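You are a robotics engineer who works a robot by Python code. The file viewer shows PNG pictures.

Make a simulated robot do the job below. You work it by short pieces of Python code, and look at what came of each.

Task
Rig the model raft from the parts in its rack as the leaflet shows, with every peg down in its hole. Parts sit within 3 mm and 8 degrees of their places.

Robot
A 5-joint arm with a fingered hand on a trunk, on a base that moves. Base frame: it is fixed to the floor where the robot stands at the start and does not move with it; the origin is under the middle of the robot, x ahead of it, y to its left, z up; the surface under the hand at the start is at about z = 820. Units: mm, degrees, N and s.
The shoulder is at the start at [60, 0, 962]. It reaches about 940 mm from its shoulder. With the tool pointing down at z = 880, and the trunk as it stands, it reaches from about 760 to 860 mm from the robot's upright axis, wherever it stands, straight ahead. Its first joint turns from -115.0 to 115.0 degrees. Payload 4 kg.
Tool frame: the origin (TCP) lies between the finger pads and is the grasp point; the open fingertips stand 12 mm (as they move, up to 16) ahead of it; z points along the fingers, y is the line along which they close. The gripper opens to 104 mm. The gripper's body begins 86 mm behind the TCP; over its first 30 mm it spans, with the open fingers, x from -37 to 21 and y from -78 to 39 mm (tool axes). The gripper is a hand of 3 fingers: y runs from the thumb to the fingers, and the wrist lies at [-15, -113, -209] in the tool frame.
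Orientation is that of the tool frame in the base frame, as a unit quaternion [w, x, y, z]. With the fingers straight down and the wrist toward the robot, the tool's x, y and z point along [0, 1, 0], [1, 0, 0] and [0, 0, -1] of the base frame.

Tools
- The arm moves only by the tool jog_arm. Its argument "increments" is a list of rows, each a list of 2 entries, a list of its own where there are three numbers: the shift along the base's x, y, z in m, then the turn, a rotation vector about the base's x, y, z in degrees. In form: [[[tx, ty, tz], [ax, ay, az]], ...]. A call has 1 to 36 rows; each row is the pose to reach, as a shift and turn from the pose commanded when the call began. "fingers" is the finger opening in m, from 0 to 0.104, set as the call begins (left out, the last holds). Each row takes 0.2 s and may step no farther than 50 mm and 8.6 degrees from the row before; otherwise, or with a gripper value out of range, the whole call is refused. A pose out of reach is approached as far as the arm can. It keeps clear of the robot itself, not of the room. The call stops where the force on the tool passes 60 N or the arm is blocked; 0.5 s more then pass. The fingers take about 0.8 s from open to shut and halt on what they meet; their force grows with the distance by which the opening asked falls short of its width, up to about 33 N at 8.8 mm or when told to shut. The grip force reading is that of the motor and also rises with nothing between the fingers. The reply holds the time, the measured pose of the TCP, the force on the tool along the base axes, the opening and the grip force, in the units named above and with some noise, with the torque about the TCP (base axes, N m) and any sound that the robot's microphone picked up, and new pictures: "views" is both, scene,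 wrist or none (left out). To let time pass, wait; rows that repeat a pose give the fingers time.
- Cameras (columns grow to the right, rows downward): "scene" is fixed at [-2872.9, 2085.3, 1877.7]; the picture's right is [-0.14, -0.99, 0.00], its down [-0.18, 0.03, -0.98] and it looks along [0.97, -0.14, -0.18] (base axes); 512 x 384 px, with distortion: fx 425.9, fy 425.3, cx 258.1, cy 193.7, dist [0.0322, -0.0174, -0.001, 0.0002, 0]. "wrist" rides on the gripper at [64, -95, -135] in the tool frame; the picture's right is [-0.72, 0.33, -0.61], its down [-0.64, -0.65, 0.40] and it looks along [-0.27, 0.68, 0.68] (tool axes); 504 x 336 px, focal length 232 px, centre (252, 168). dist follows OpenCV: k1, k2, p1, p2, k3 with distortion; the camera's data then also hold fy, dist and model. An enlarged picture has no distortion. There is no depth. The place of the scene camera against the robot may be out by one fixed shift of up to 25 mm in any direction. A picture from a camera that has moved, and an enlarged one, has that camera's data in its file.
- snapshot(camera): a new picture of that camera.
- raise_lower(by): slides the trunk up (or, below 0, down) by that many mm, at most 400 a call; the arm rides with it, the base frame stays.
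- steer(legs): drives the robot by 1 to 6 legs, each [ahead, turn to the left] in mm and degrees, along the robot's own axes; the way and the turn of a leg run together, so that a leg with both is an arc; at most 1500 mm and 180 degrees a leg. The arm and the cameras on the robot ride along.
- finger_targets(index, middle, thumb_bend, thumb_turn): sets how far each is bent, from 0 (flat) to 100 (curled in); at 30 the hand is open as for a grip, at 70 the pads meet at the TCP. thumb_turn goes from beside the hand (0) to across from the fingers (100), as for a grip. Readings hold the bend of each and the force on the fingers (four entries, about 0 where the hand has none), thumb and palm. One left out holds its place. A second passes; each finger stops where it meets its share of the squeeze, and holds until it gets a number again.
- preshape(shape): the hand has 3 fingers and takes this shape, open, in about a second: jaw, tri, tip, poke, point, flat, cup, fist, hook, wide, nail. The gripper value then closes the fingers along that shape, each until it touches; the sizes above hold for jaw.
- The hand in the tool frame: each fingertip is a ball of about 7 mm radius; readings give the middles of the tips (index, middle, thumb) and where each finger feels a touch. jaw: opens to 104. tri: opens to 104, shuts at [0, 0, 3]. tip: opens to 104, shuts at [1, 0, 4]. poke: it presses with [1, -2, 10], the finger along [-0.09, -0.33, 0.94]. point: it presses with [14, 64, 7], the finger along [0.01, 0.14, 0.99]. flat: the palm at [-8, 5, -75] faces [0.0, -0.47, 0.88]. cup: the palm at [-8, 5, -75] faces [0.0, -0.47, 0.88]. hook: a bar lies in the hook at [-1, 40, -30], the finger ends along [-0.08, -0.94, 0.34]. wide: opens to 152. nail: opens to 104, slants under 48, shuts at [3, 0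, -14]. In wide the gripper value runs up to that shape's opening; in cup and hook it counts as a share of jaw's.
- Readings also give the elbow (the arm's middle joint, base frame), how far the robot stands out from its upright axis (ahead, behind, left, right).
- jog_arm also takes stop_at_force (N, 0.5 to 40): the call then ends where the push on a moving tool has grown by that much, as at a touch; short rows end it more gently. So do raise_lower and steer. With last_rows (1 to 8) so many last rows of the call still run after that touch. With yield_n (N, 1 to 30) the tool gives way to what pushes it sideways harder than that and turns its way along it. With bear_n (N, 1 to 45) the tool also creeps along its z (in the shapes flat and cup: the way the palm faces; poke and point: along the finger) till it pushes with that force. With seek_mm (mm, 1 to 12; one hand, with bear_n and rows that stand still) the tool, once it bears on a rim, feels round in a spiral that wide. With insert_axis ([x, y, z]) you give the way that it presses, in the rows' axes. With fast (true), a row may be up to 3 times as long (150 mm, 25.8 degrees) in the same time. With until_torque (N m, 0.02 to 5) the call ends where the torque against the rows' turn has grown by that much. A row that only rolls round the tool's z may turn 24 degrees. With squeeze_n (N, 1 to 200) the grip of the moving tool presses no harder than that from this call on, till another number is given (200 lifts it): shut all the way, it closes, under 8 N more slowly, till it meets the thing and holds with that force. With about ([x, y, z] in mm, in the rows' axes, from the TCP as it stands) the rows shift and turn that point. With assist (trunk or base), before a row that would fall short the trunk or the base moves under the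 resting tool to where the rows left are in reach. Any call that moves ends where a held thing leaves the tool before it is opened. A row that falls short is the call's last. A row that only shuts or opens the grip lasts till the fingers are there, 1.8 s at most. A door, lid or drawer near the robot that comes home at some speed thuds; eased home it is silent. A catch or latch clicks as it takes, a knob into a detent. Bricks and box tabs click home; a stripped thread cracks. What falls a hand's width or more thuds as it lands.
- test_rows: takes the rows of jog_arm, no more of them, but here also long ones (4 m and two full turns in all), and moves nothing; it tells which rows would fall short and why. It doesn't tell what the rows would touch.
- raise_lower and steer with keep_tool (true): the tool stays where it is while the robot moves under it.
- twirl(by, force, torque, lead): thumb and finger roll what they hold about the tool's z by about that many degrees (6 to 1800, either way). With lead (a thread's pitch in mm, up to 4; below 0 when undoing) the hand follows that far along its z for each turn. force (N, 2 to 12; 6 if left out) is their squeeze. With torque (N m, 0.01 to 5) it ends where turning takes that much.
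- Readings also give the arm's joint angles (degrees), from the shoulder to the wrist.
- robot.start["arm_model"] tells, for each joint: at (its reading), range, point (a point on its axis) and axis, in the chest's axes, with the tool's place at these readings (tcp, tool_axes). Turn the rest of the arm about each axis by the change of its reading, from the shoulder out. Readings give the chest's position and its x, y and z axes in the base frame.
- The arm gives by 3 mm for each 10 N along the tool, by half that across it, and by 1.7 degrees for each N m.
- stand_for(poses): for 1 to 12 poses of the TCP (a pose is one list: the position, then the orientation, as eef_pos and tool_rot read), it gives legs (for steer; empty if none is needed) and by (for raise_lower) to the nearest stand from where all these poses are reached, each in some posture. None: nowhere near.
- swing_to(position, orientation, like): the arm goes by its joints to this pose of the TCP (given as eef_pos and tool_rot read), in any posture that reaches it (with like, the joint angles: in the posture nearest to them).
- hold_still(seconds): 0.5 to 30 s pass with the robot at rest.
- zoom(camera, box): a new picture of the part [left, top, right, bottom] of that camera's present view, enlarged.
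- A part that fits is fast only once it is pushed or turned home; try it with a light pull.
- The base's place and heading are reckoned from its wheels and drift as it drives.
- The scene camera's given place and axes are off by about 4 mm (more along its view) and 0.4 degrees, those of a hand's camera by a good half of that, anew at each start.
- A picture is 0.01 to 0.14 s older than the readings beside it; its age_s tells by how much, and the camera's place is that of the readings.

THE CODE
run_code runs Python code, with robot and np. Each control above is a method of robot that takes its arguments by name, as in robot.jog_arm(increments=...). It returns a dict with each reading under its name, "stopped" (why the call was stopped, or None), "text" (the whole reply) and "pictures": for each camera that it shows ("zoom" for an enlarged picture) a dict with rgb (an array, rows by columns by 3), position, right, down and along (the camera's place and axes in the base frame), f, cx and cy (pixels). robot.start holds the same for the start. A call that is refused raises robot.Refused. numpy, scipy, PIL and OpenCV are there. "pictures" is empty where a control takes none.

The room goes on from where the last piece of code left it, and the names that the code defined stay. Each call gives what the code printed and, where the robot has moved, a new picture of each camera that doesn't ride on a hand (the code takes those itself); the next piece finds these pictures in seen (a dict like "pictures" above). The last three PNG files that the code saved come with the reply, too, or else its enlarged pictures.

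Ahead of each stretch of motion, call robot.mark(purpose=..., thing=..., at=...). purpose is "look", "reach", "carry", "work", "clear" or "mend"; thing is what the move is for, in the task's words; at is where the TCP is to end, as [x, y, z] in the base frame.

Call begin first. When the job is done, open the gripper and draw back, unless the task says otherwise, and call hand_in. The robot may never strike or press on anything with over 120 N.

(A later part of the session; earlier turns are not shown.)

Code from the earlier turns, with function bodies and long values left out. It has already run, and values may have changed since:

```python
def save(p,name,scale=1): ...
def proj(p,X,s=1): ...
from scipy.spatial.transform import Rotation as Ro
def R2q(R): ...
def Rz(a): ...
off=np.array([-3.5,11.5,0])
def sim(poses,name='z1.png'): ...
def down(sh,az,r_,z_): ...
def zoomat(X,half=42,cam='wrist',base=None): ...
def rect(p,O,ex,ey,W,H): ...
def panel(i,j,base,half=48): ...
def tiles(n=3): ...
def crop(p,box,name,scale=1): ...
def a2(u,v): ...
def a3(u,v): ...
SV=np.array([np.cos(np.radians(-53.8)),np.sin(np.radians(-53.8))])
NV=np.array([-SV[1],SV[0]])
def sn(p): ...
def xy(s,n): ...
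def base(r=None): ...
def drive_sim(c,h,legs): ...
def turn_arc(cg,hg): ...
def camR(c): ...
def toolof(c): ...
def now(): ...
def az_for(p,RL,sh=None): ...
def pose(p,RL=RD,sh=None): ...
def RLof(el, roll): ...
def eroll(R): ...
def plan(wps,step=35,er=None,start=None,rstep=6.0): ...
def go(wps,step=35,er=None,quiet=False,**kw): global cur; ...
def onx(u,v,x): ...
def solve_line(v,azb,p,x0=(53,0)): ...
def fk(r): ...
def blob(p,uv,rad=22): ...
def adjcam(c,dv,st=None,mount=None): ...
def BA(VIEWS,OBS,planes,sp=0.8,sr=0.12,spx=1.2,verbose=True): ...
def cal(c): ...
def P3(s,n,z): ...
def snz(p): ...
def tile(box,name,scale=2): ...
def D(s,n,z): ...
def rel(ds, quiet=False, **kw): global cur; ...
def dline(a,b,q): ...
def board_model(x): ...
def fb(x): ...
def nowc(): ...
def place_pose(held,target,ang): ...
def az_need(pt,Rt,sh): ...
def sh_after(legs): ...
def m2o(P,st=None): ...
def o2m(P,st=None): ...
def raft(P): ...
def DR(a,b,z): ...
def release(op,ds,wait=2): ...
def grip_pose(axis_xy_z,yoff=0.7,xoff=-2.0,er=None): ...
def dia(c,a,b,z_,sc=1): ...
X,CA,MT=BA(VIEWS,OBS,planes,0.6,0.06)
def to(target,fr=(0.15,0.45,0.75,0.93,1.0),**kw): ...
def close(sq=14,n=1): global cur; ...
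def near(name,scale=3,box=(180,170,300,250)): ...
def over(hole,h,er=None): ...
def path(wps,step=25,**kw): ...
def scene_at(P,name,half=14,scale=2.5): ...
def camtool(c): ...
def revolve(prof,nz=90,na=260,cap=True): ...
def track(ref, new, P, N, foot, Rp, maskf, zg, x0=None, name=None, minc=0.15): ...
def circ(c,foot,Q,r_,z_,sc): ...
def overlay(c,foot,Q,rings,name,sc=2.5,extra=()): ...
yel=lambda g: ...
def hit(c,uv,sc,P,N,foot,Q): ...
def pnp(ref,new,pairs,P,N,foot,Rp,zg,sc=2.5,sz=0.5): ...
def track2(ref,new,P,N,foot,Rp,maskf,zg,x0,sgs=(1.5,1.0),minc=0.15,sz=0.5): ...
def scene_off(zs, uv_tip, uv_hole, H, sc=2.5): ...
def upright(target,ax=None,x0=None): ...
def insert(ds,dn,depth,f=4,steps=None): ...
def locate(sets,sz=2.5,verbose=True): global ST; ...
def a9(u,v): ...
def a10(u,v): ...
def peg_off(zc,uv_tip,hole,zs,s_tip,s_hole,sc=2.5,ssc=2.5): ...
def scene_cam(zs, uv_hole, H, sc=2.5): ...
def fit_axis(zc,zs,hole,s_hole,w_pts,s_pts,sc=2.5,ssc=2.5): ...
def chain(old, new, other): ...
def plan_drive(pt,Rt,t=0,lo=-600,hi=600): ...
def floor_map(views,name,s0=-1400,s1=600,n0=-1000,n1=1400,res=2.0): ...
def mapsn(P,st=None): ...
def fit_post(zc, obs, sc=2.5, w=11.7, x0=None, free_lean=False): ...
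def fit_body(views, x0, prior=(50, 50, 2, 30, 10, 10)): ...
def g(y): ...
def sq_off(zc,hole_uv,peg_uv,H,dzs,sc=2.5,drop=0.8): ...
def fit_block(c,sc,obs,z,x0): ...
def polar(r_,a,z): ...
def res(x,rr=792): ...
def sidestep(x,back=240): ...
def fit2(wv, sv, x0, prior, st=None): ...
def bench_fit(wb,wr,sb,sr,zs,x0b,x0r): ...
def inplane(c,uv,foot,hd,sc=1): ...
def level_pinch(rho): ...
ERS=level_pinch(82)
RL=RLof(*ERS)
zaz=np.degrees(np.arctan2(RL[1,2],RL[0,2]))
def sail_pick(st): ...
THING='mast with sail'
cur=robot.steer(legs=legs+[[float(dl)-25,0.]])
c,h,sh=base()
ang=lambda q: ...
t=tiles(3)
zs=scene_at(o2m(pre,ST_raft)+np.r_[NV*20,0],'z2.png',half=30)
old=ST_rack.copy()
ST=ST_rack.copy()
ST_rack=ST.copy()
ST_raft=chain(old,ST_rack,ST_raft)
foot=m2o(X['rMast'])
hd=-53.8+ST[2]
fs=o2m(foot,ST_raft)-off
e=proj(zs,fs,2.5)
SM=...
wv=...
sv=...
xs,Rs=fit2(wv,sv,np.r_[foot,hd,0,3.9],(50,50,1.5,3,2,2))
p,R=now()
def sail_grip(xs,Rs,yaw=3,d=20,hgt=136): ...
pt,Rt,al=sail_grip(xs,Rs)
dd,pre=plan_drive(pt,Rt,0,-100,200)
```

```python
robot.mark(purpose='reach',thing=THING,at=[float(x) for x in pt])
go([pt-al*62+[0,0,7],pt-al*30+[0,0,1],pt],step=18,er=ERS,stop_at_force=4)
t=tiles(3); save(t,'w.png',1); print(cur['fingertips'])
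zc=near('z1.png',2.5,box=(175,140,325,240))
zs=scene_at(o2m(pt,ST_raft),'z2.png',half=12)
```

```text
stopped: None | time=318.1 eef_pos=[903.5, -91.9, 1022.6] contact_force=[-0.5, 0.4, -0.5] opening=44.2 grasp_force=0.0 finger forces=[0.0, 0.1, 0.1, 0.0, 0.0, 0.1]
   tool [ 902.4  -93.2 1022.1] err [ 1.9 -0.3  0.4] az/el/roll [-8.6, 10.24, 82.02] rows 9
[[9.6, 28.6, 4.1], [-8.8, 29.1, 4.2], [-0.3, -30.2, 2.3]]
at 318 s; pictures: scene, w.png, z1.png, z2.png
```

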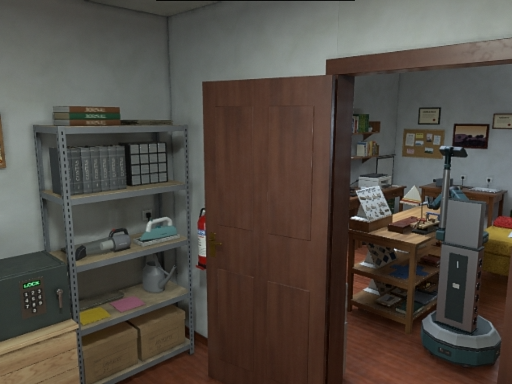

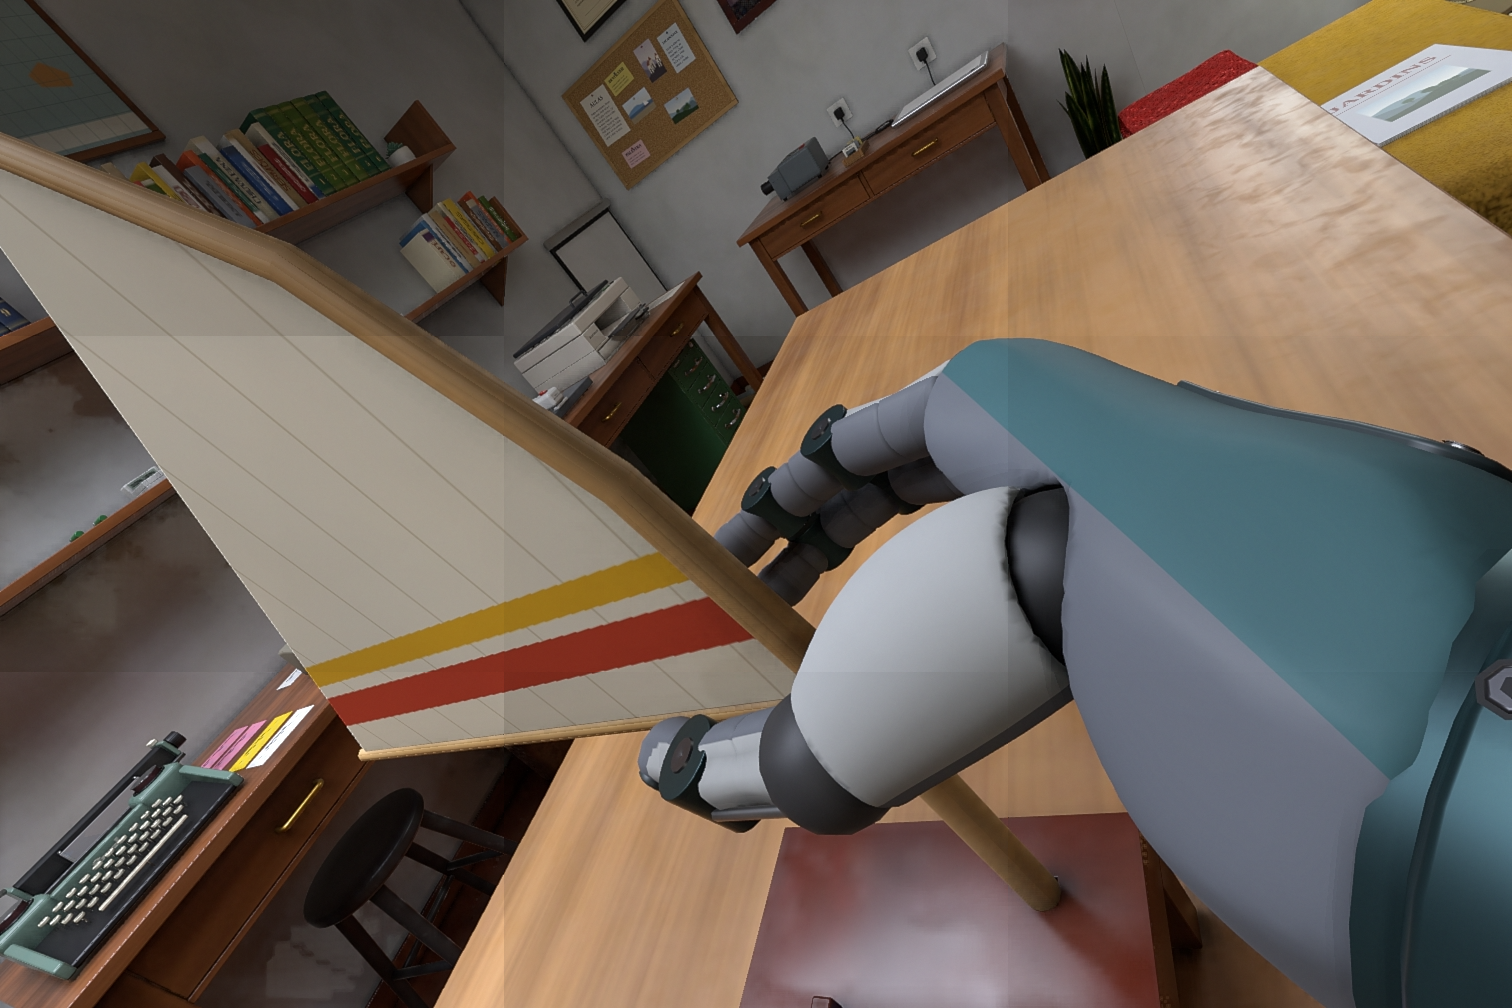

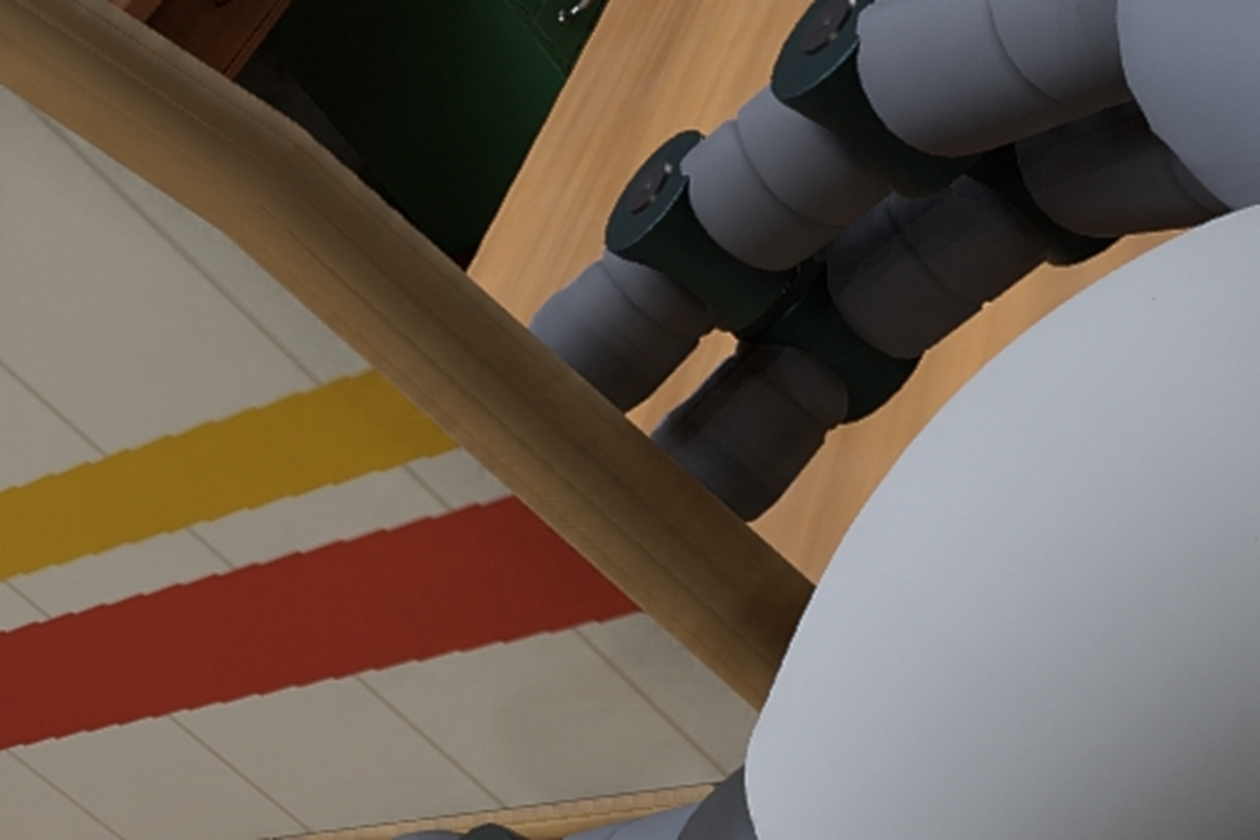

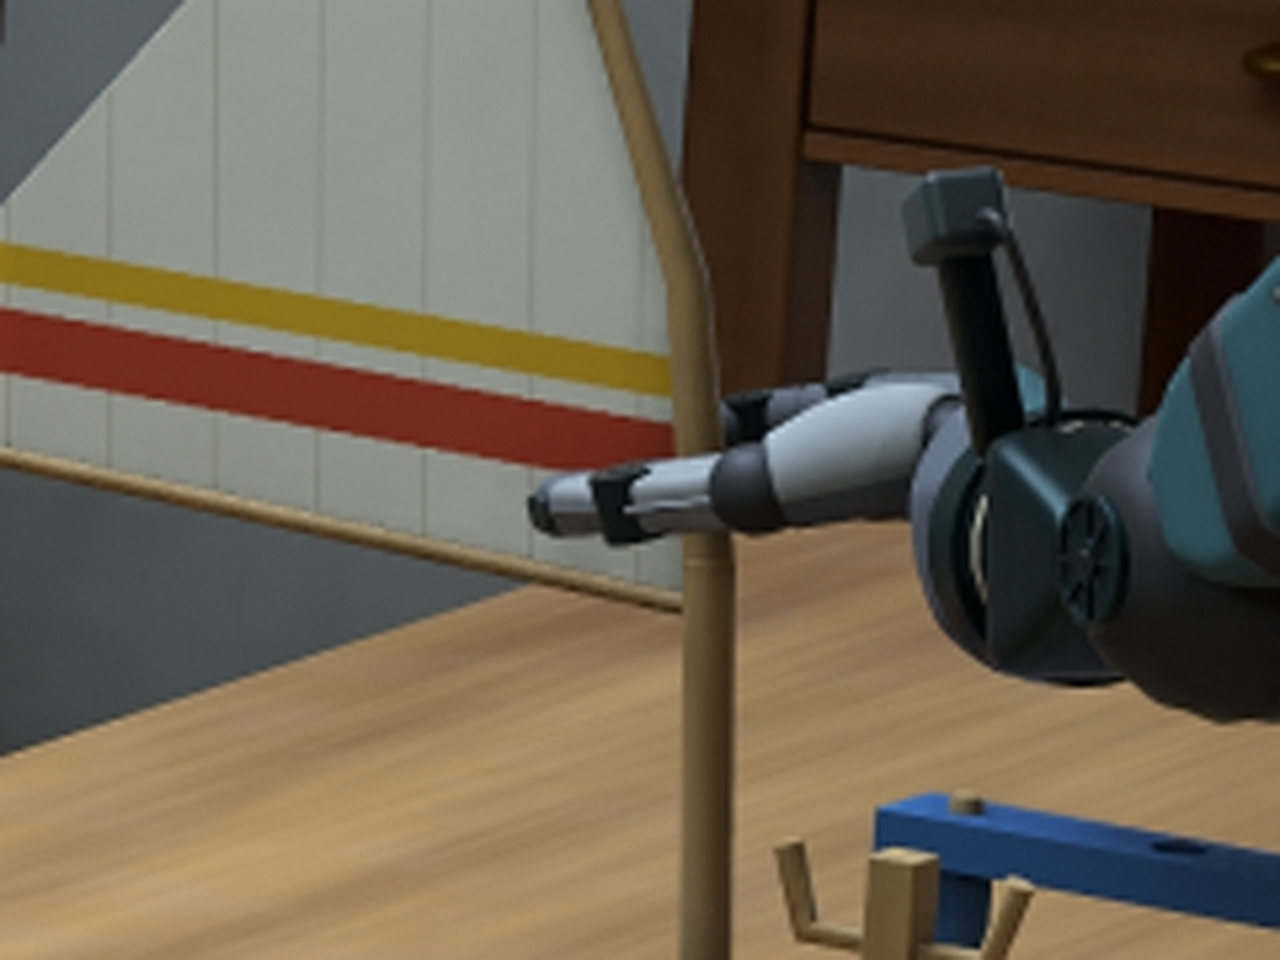

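```python
wv2=[(t,1,[(SM['foot'],(1043,891)),(SM['k1'],(617,484)),(SM['k2'],(283,262)),(SM['end'],(362,755))],1.5)]
p,R=toolof(zc)
for w_ in (wv2,wv+wv2):
    xs,Rs=fit2(w_,sv,np.r_[foot,hd,0,3.9],(50,50,1.5,3,2,2))
    print([np.round(Rs.T@(p+R@np.array(q)-xs[:3]),1).tolist() for q in cur['fingertips']],'sail normal in tool',(R.T@Rs[:,0]).round(3).tolist())
```

```text
at [681.7 206.7 885.1] heading -56.96 lean s,n [-2.1  3.2] +- [0.4 0.4 0.2 0.2 0.2 0.1] res [ 2.5  0.9 -1.3 -3.8  0.5  3.2 -2.5 -1.6  0.6 -0.3  0.3 -3.3  0.2  0.3  0.3  0.6 -0.3  1.2 -0.3  0.9 -0.8  0.6]
[[30.3, 20.7, 145.7], [29.9, 17.6, 127.6], [-28.9, 21.2, 138.7]] sail normal in tool [0.052, 0.997, 0.059]
at [681.5 206.4 885.4] heading -56.97 lean s,n [-2.   3.2] +- [0.4 0.3 0.2 0.1 0.1 0.1] res [ 0.9 -0.3 -0.4 -0.1 -2.5 -0.   3.2  4.6 -1.3 -0.6  2.9  1.  -1.5 -4.9  0.2  1.7 -2.5 -1.8  0.6 -0.3  0.3 -3.1  0.2  0.3  0.3  0.6 -0.3  1.2 -0.3  0.8 -0.8
  0.5]
[[30.3, 21.0, 145.5], [29.9, 17.9, 127.3], [-28.9, 21.4, 138.3]] sail normal in tool [0.05, 0.997, 0.059]
at 318 s; pictures: none, as the robot has not moved
```

```python
rel([np.zeros(3)]*6,fingers=0.0,squeeze_n=7)
print(cur['text'][:900])
t=tiles(3); save(t,'w.png',1)
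zs2=scene_at(o2m(pt,ST_raft),'z2.png',half=12)
```

```text
stopped: None | time=320.9 contact_force=[1.5, -0.4, 0.6] mean force=[0.08, -0.15, 0.12] opening=0.3 grasp_force=7.2 finger forces=[3.5, 3.7, 0.0, 0.1, 6.4, 0.0]
   tool snz [ 679.1  231.2 1021.8] moved [ 0.3  0.  -0.2] az/el/roll [-8.61, 10.25, 82.01]
time: 320.9
eef_pos: [903.6, -92.1, 1022.4]
tool_rot: [-0.155, 0.756, 0.197, 0.605]
contact_force: [1.5, -0.4, 0.6]
mean force: [0.08, -0.15, 0.12]
ft_torque: [-0.02, -0.03, -0.01]
opening: 0.3
grasp_force: 7.2
shape: tri
bend: [70.0, 70.0, 70.0, 100.0]
finger forces: [3.5, 3.7, 0.0, 0.1, 6.4, 0.0]
fingertips: [[8.4, 4.2, 3.9], [-9.5, 4.3, 4.2], [0.9, -7.1, 3.3]]
touch: [[7.3, -2.1, 3.9], [-8.7, -0.4, 4.0], [0.9, -3.4, 2.9]]
joint angles: [-48.6, 58.4, 0.0, 68.7, 0.0, -27.0, 82.1]
elbow: [365.3, -47.3, 1239.1]
joints allow a turn about the tool's z of: [0.0, 0.0]
trunk travel left (down, up): [-604.0, 386.0]
robot x, y, heading: [24.0, 48.7, -57.1]
stands out: [637.0, 286.0, 677.0, 326.0]
chest position: [26.6, 49.8, 1092.0]
chest axes: [[0.5411, -0.8409, 0.0], [0.8409, 0.5411, -0.0002], [0.0002, 0.0001, 1.0]]
at 321 s; pictures: scene, w.png, z2.png
```

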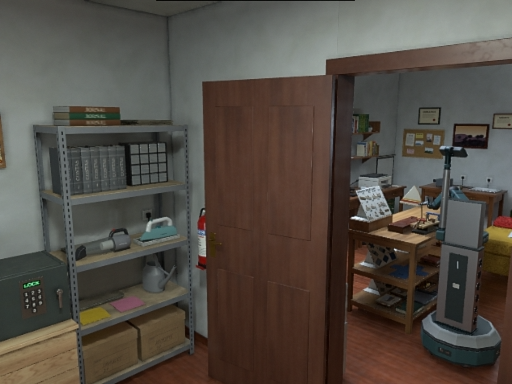

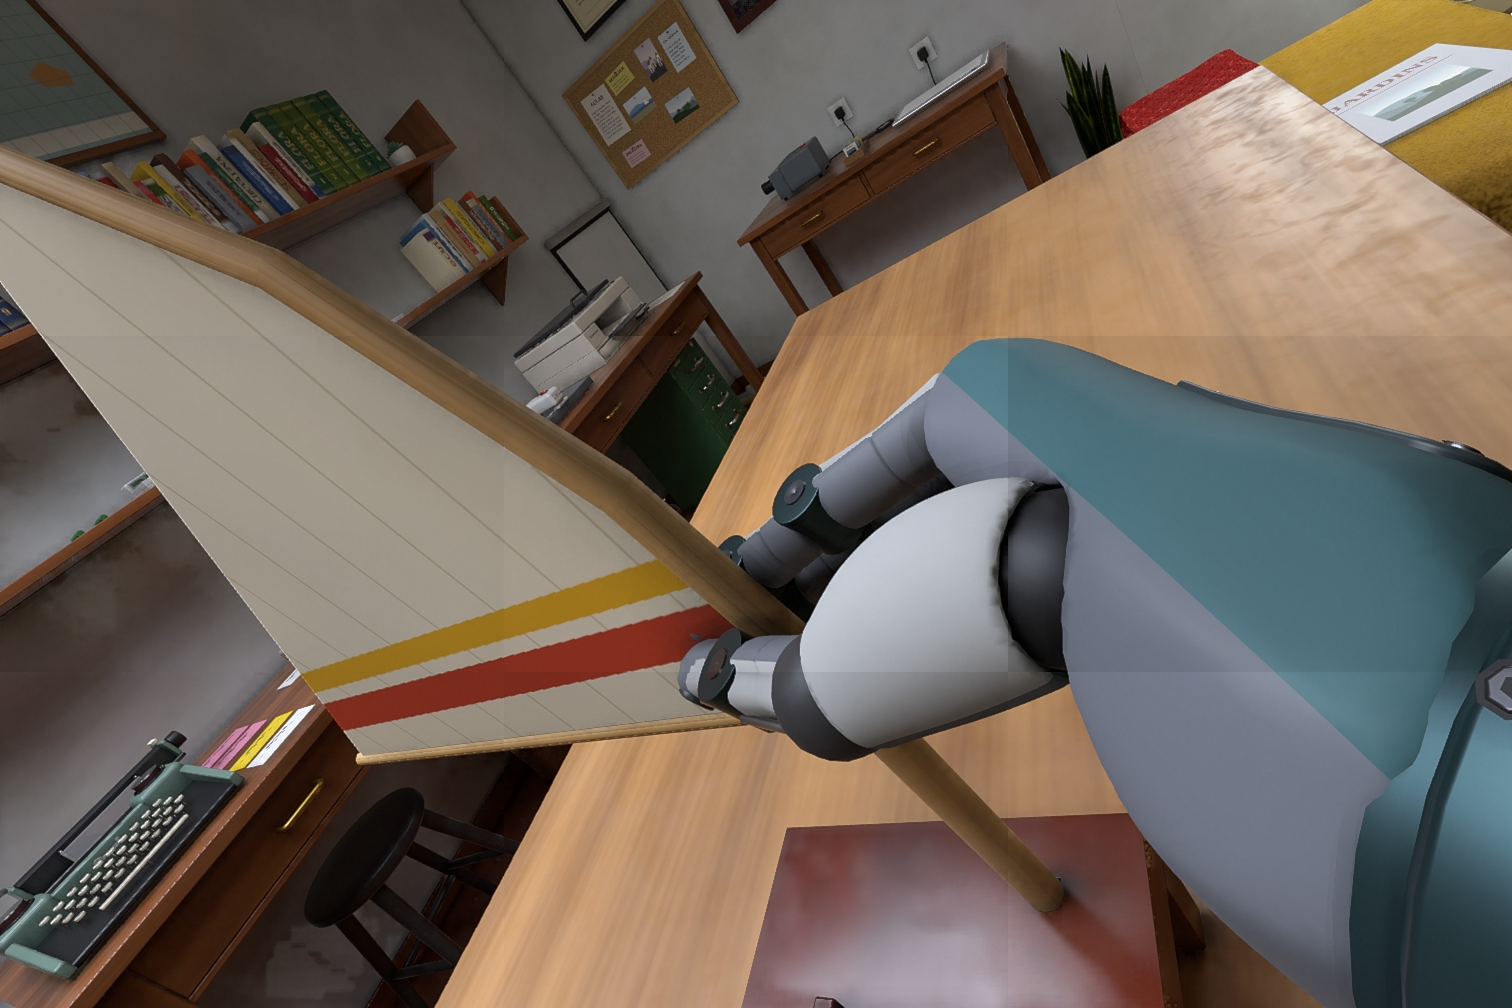

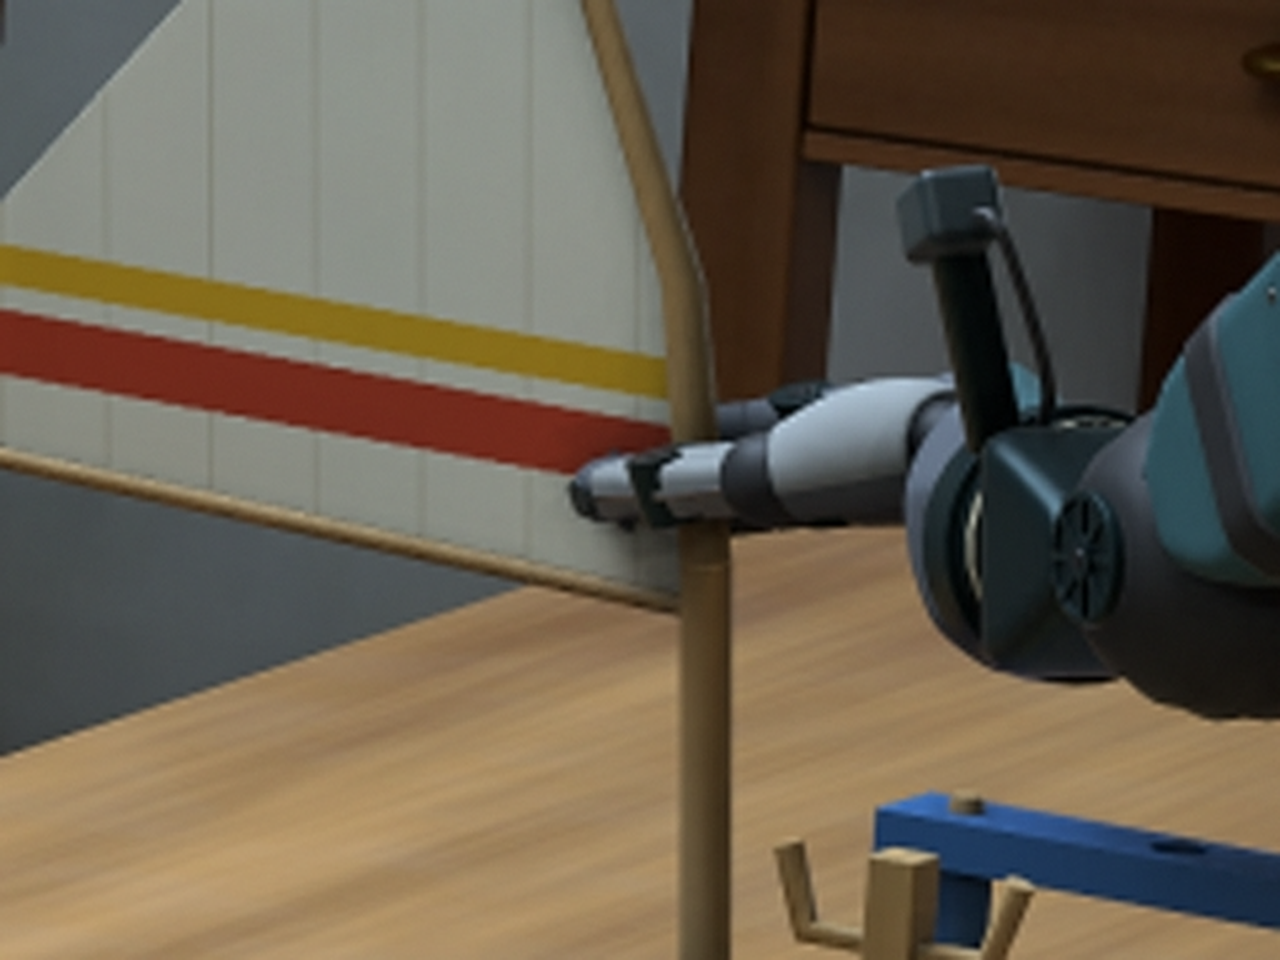

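```python
p,R=toolof(t)
wv2=[(t,1,[(SM['foot'],(1046,893)),(SM['k1'],(612,491)),(SM['k2'],(268,268)),(SM['end'],(359,759))],1.5)]
xs,Rs=fit2(wv2,None,np.r_[xs[:3],-57,-1.5,3.4],(50,50,1.5,3,0.7,0.5))
held=dict(p=R.T@(xs[:3]-p),R=R.T@Rs,ax=R.T@Rs[:,2])
ax_half=Ro.from_rotvec(np.radians(-0.7)*np.r_[NV,0]).as_matrix()
axw=np.array([0,0,1.])+np.radians(-1.0)*np.r_[SV,0]+np.radians(3.3)*np.r_[NV,0]; axw/=np.linalg.norm(axw)
pt2,er=upright(xs[:3]+[0,0,5],ax=R.T@axw); print(snz(pt2)-snz(p),er)
robot.mark(purpose='carry',thing=THING,at=[float(x) for x in m2o(X['hMast'],ST_raft)+[0,0,138]])
rel([np.zeros(3)]*2,fingers=0.0,squeeze_n=12); print(cur['fingertips'],cur.get('touch'))
go([pt2],step=3,er=er,stop_at_force=4); print(cur['fingertips'],cur.get('touch'))
t=tiles(3); save(t,'w.png',1)
zs2=scene_at(o2m(xs[:3],ST_raft)+[0,0,155]+np.r_[NV*95,0],'z2.png',half=30)
zf=near('z1.png',2.5,box=(305,265,380,315))
```

```text
at [681.3 206.  885. ] heading -57.09 lean s,n [-2.9  3.1] +- [0.4 0.4 0.2 0.2 0.2 0.1] res [ 1.9  0.9 -0.3 -3.   0.3  3.  -2.6 -2.1]
[ 2.7 -7.9  6.2] (np.float64(8.602444445501606), np.float64(85.06809712640086))
stopped: None | time=321.5 contact_force=[1.0, -0.6, 1.3] mean force=[1.03, -0.4, 0.96] opening=0.3 grasp_force=12.0 finger forces=[5.1, 6.0, 0.0, 0.0, 10.7, 0.0]
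   tool snz [ 678.9  231.2 1022. ] moved [-0.1 -0.   0.1] az/el/roll [-8.6, 10.23, 82.0]
[[8.4, 4.2, 3.9], [-9.5, 4.3, 4.2], [-0.2, -7.4, 1.9]] [[7.5, -0.5, 3.4], [-10.4, 0.0, 3.7], [0.2, -2.4, 3.0]]
stopped: None | time=323.1 eef_pos=[898.9, -98.3, 1028.0] contact_force=[-0.3, 0.0, -0.9] opening=0.3 grasp_force=12.1 finger forces=[5.4, 5.8, 0.1, 0.0, 11.2, 0.1]
   tool [ 898.2 -100.5 1028.3] err [ 0.4 -0.2  0.3] az/el/roll [-9.15, 8.82, 85.23] rows 6
[[8.3, 2.1, 4.3], [-9.0, 4.3, 3.7], [-0.1, -7.8, 3.0]] [[7.9, -1.8, 3.9], [-9.4, -0.1, 3.4], [-0.2, -2.2, 2.8]]
at 323 s; pictures: scene, w.png, z2.png, z1.png
```

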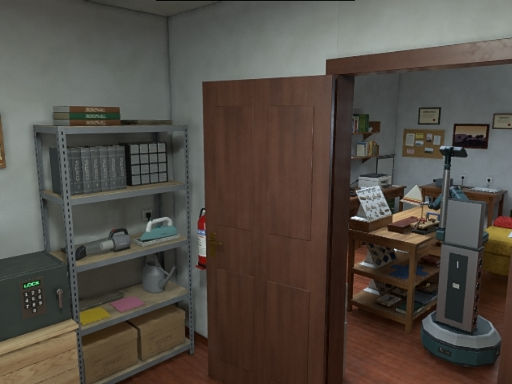

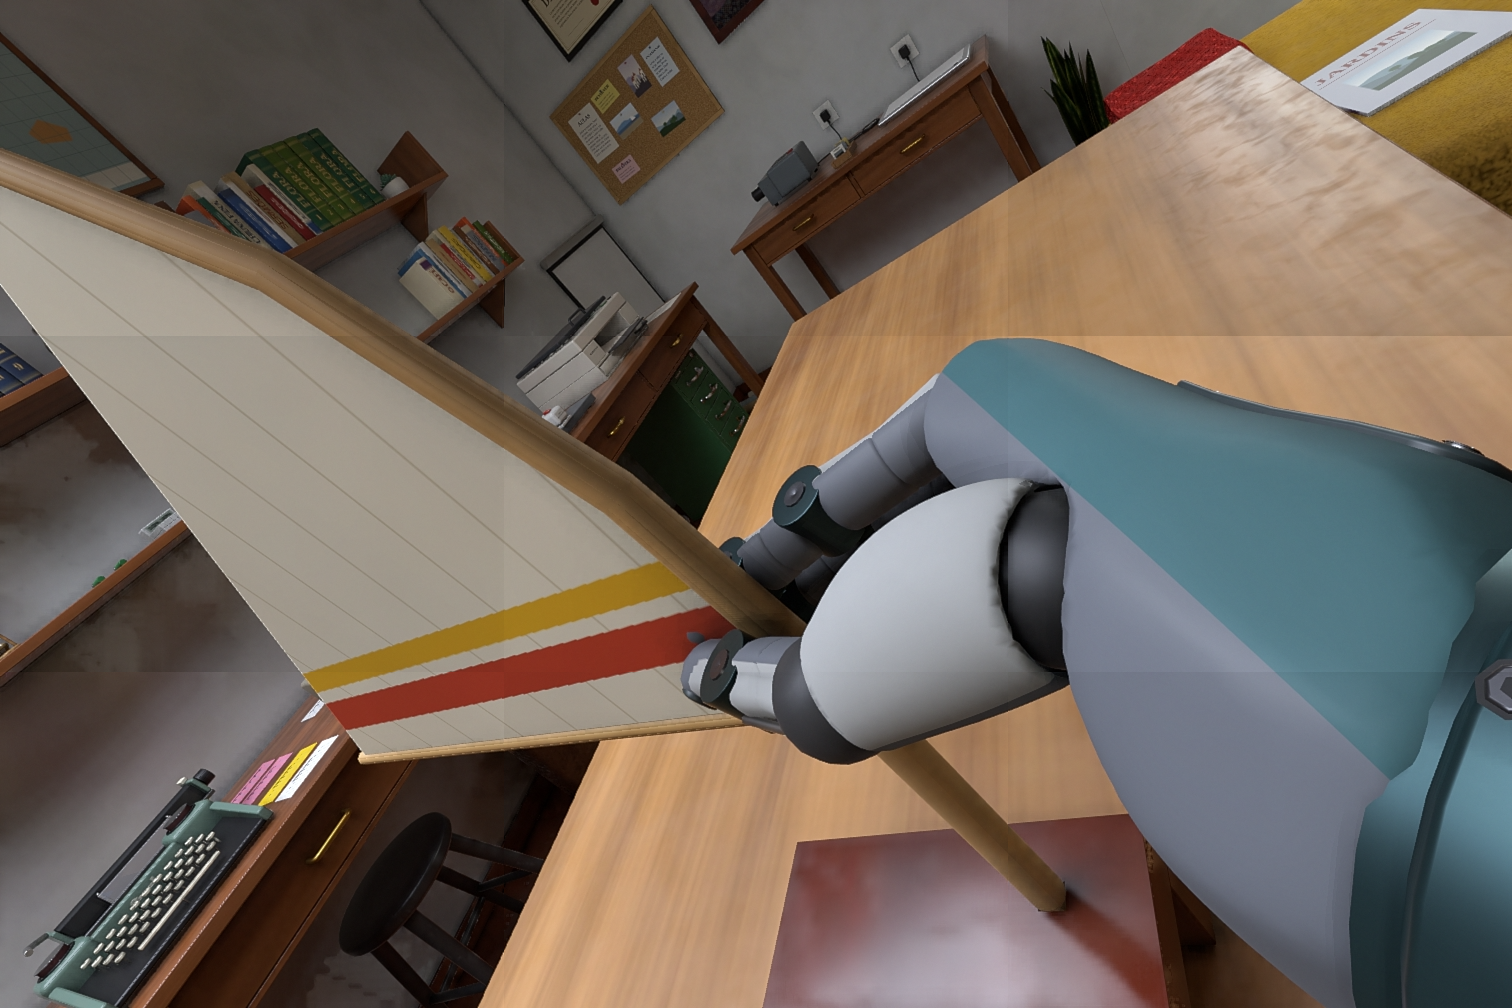

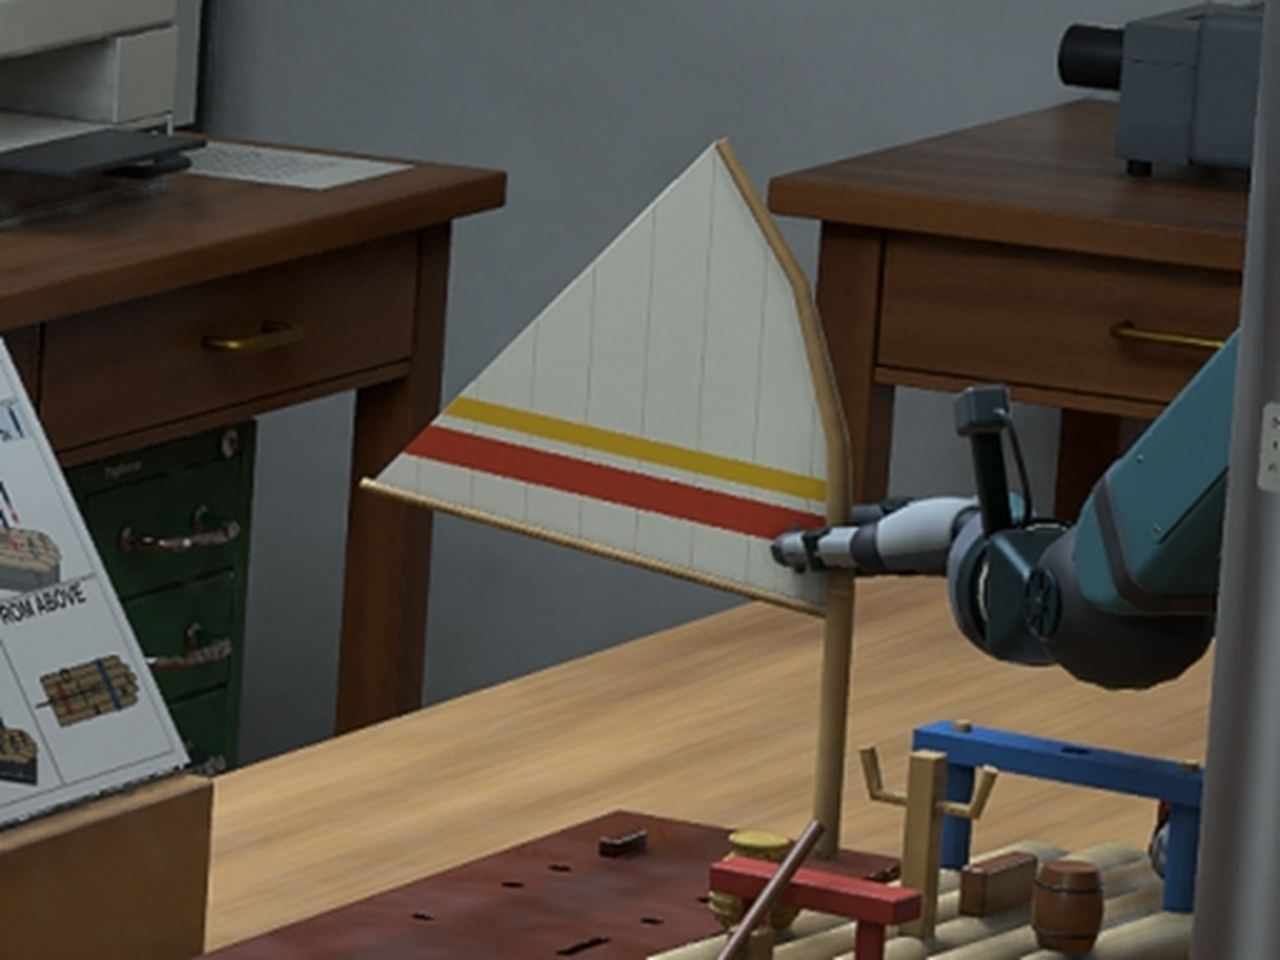

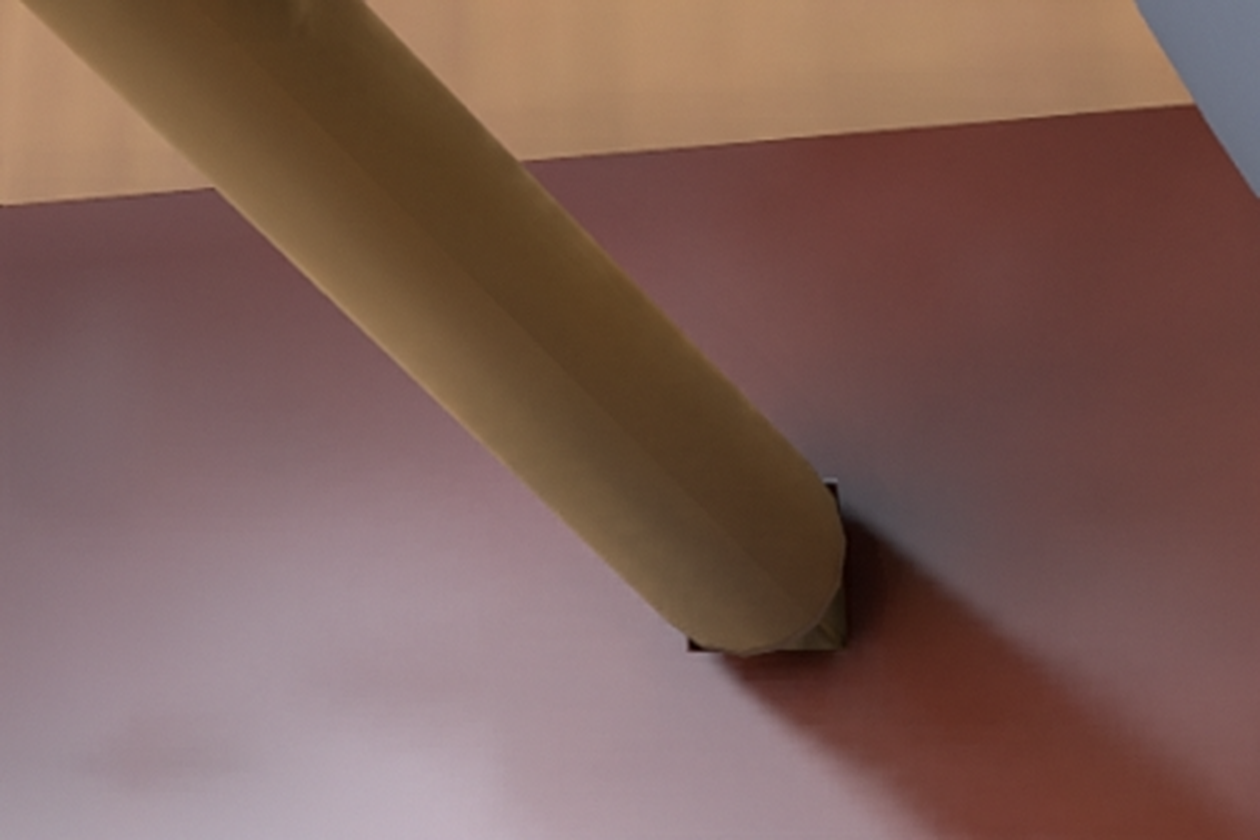

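```python
rel([D(0,0,2),D(0,0,6),D(0,0,11),D(0,0,16),D(0,0,21),D(0,0,26)],stop_at_force=4); print(cur['fingertips'])
t=tiles(3); save(t,'w.png',1)
zs2=scene_at(o2m(xs[:3],ST_raft)+[0,0,155]+np.r_[NV*95,0],'z2.png',half=30)
zf=near('z1.png',2.5,box=(320,280,395,330))
```

```text
stopped: None | time=324.7 contact_force=[0.0, 0.1, -0.7] opening=0.3 grasp_force=11.9 finger forces=[5.7, 5.7, 0.0, 0.1, 11.3, 0.1]
   tool snz [ 679.6  223.  1055. ] moved [-2.6 -0.4 26.6] az/el/roll [-9.02, 8.95, 85.17]
[[8.3, 2.1, 4.3], [-9.0, 4.3, 3.7], [-0.1, -7.8, 3.0]]
at 325 s; pictures: scene, w.png, z2.png, z1.png
```

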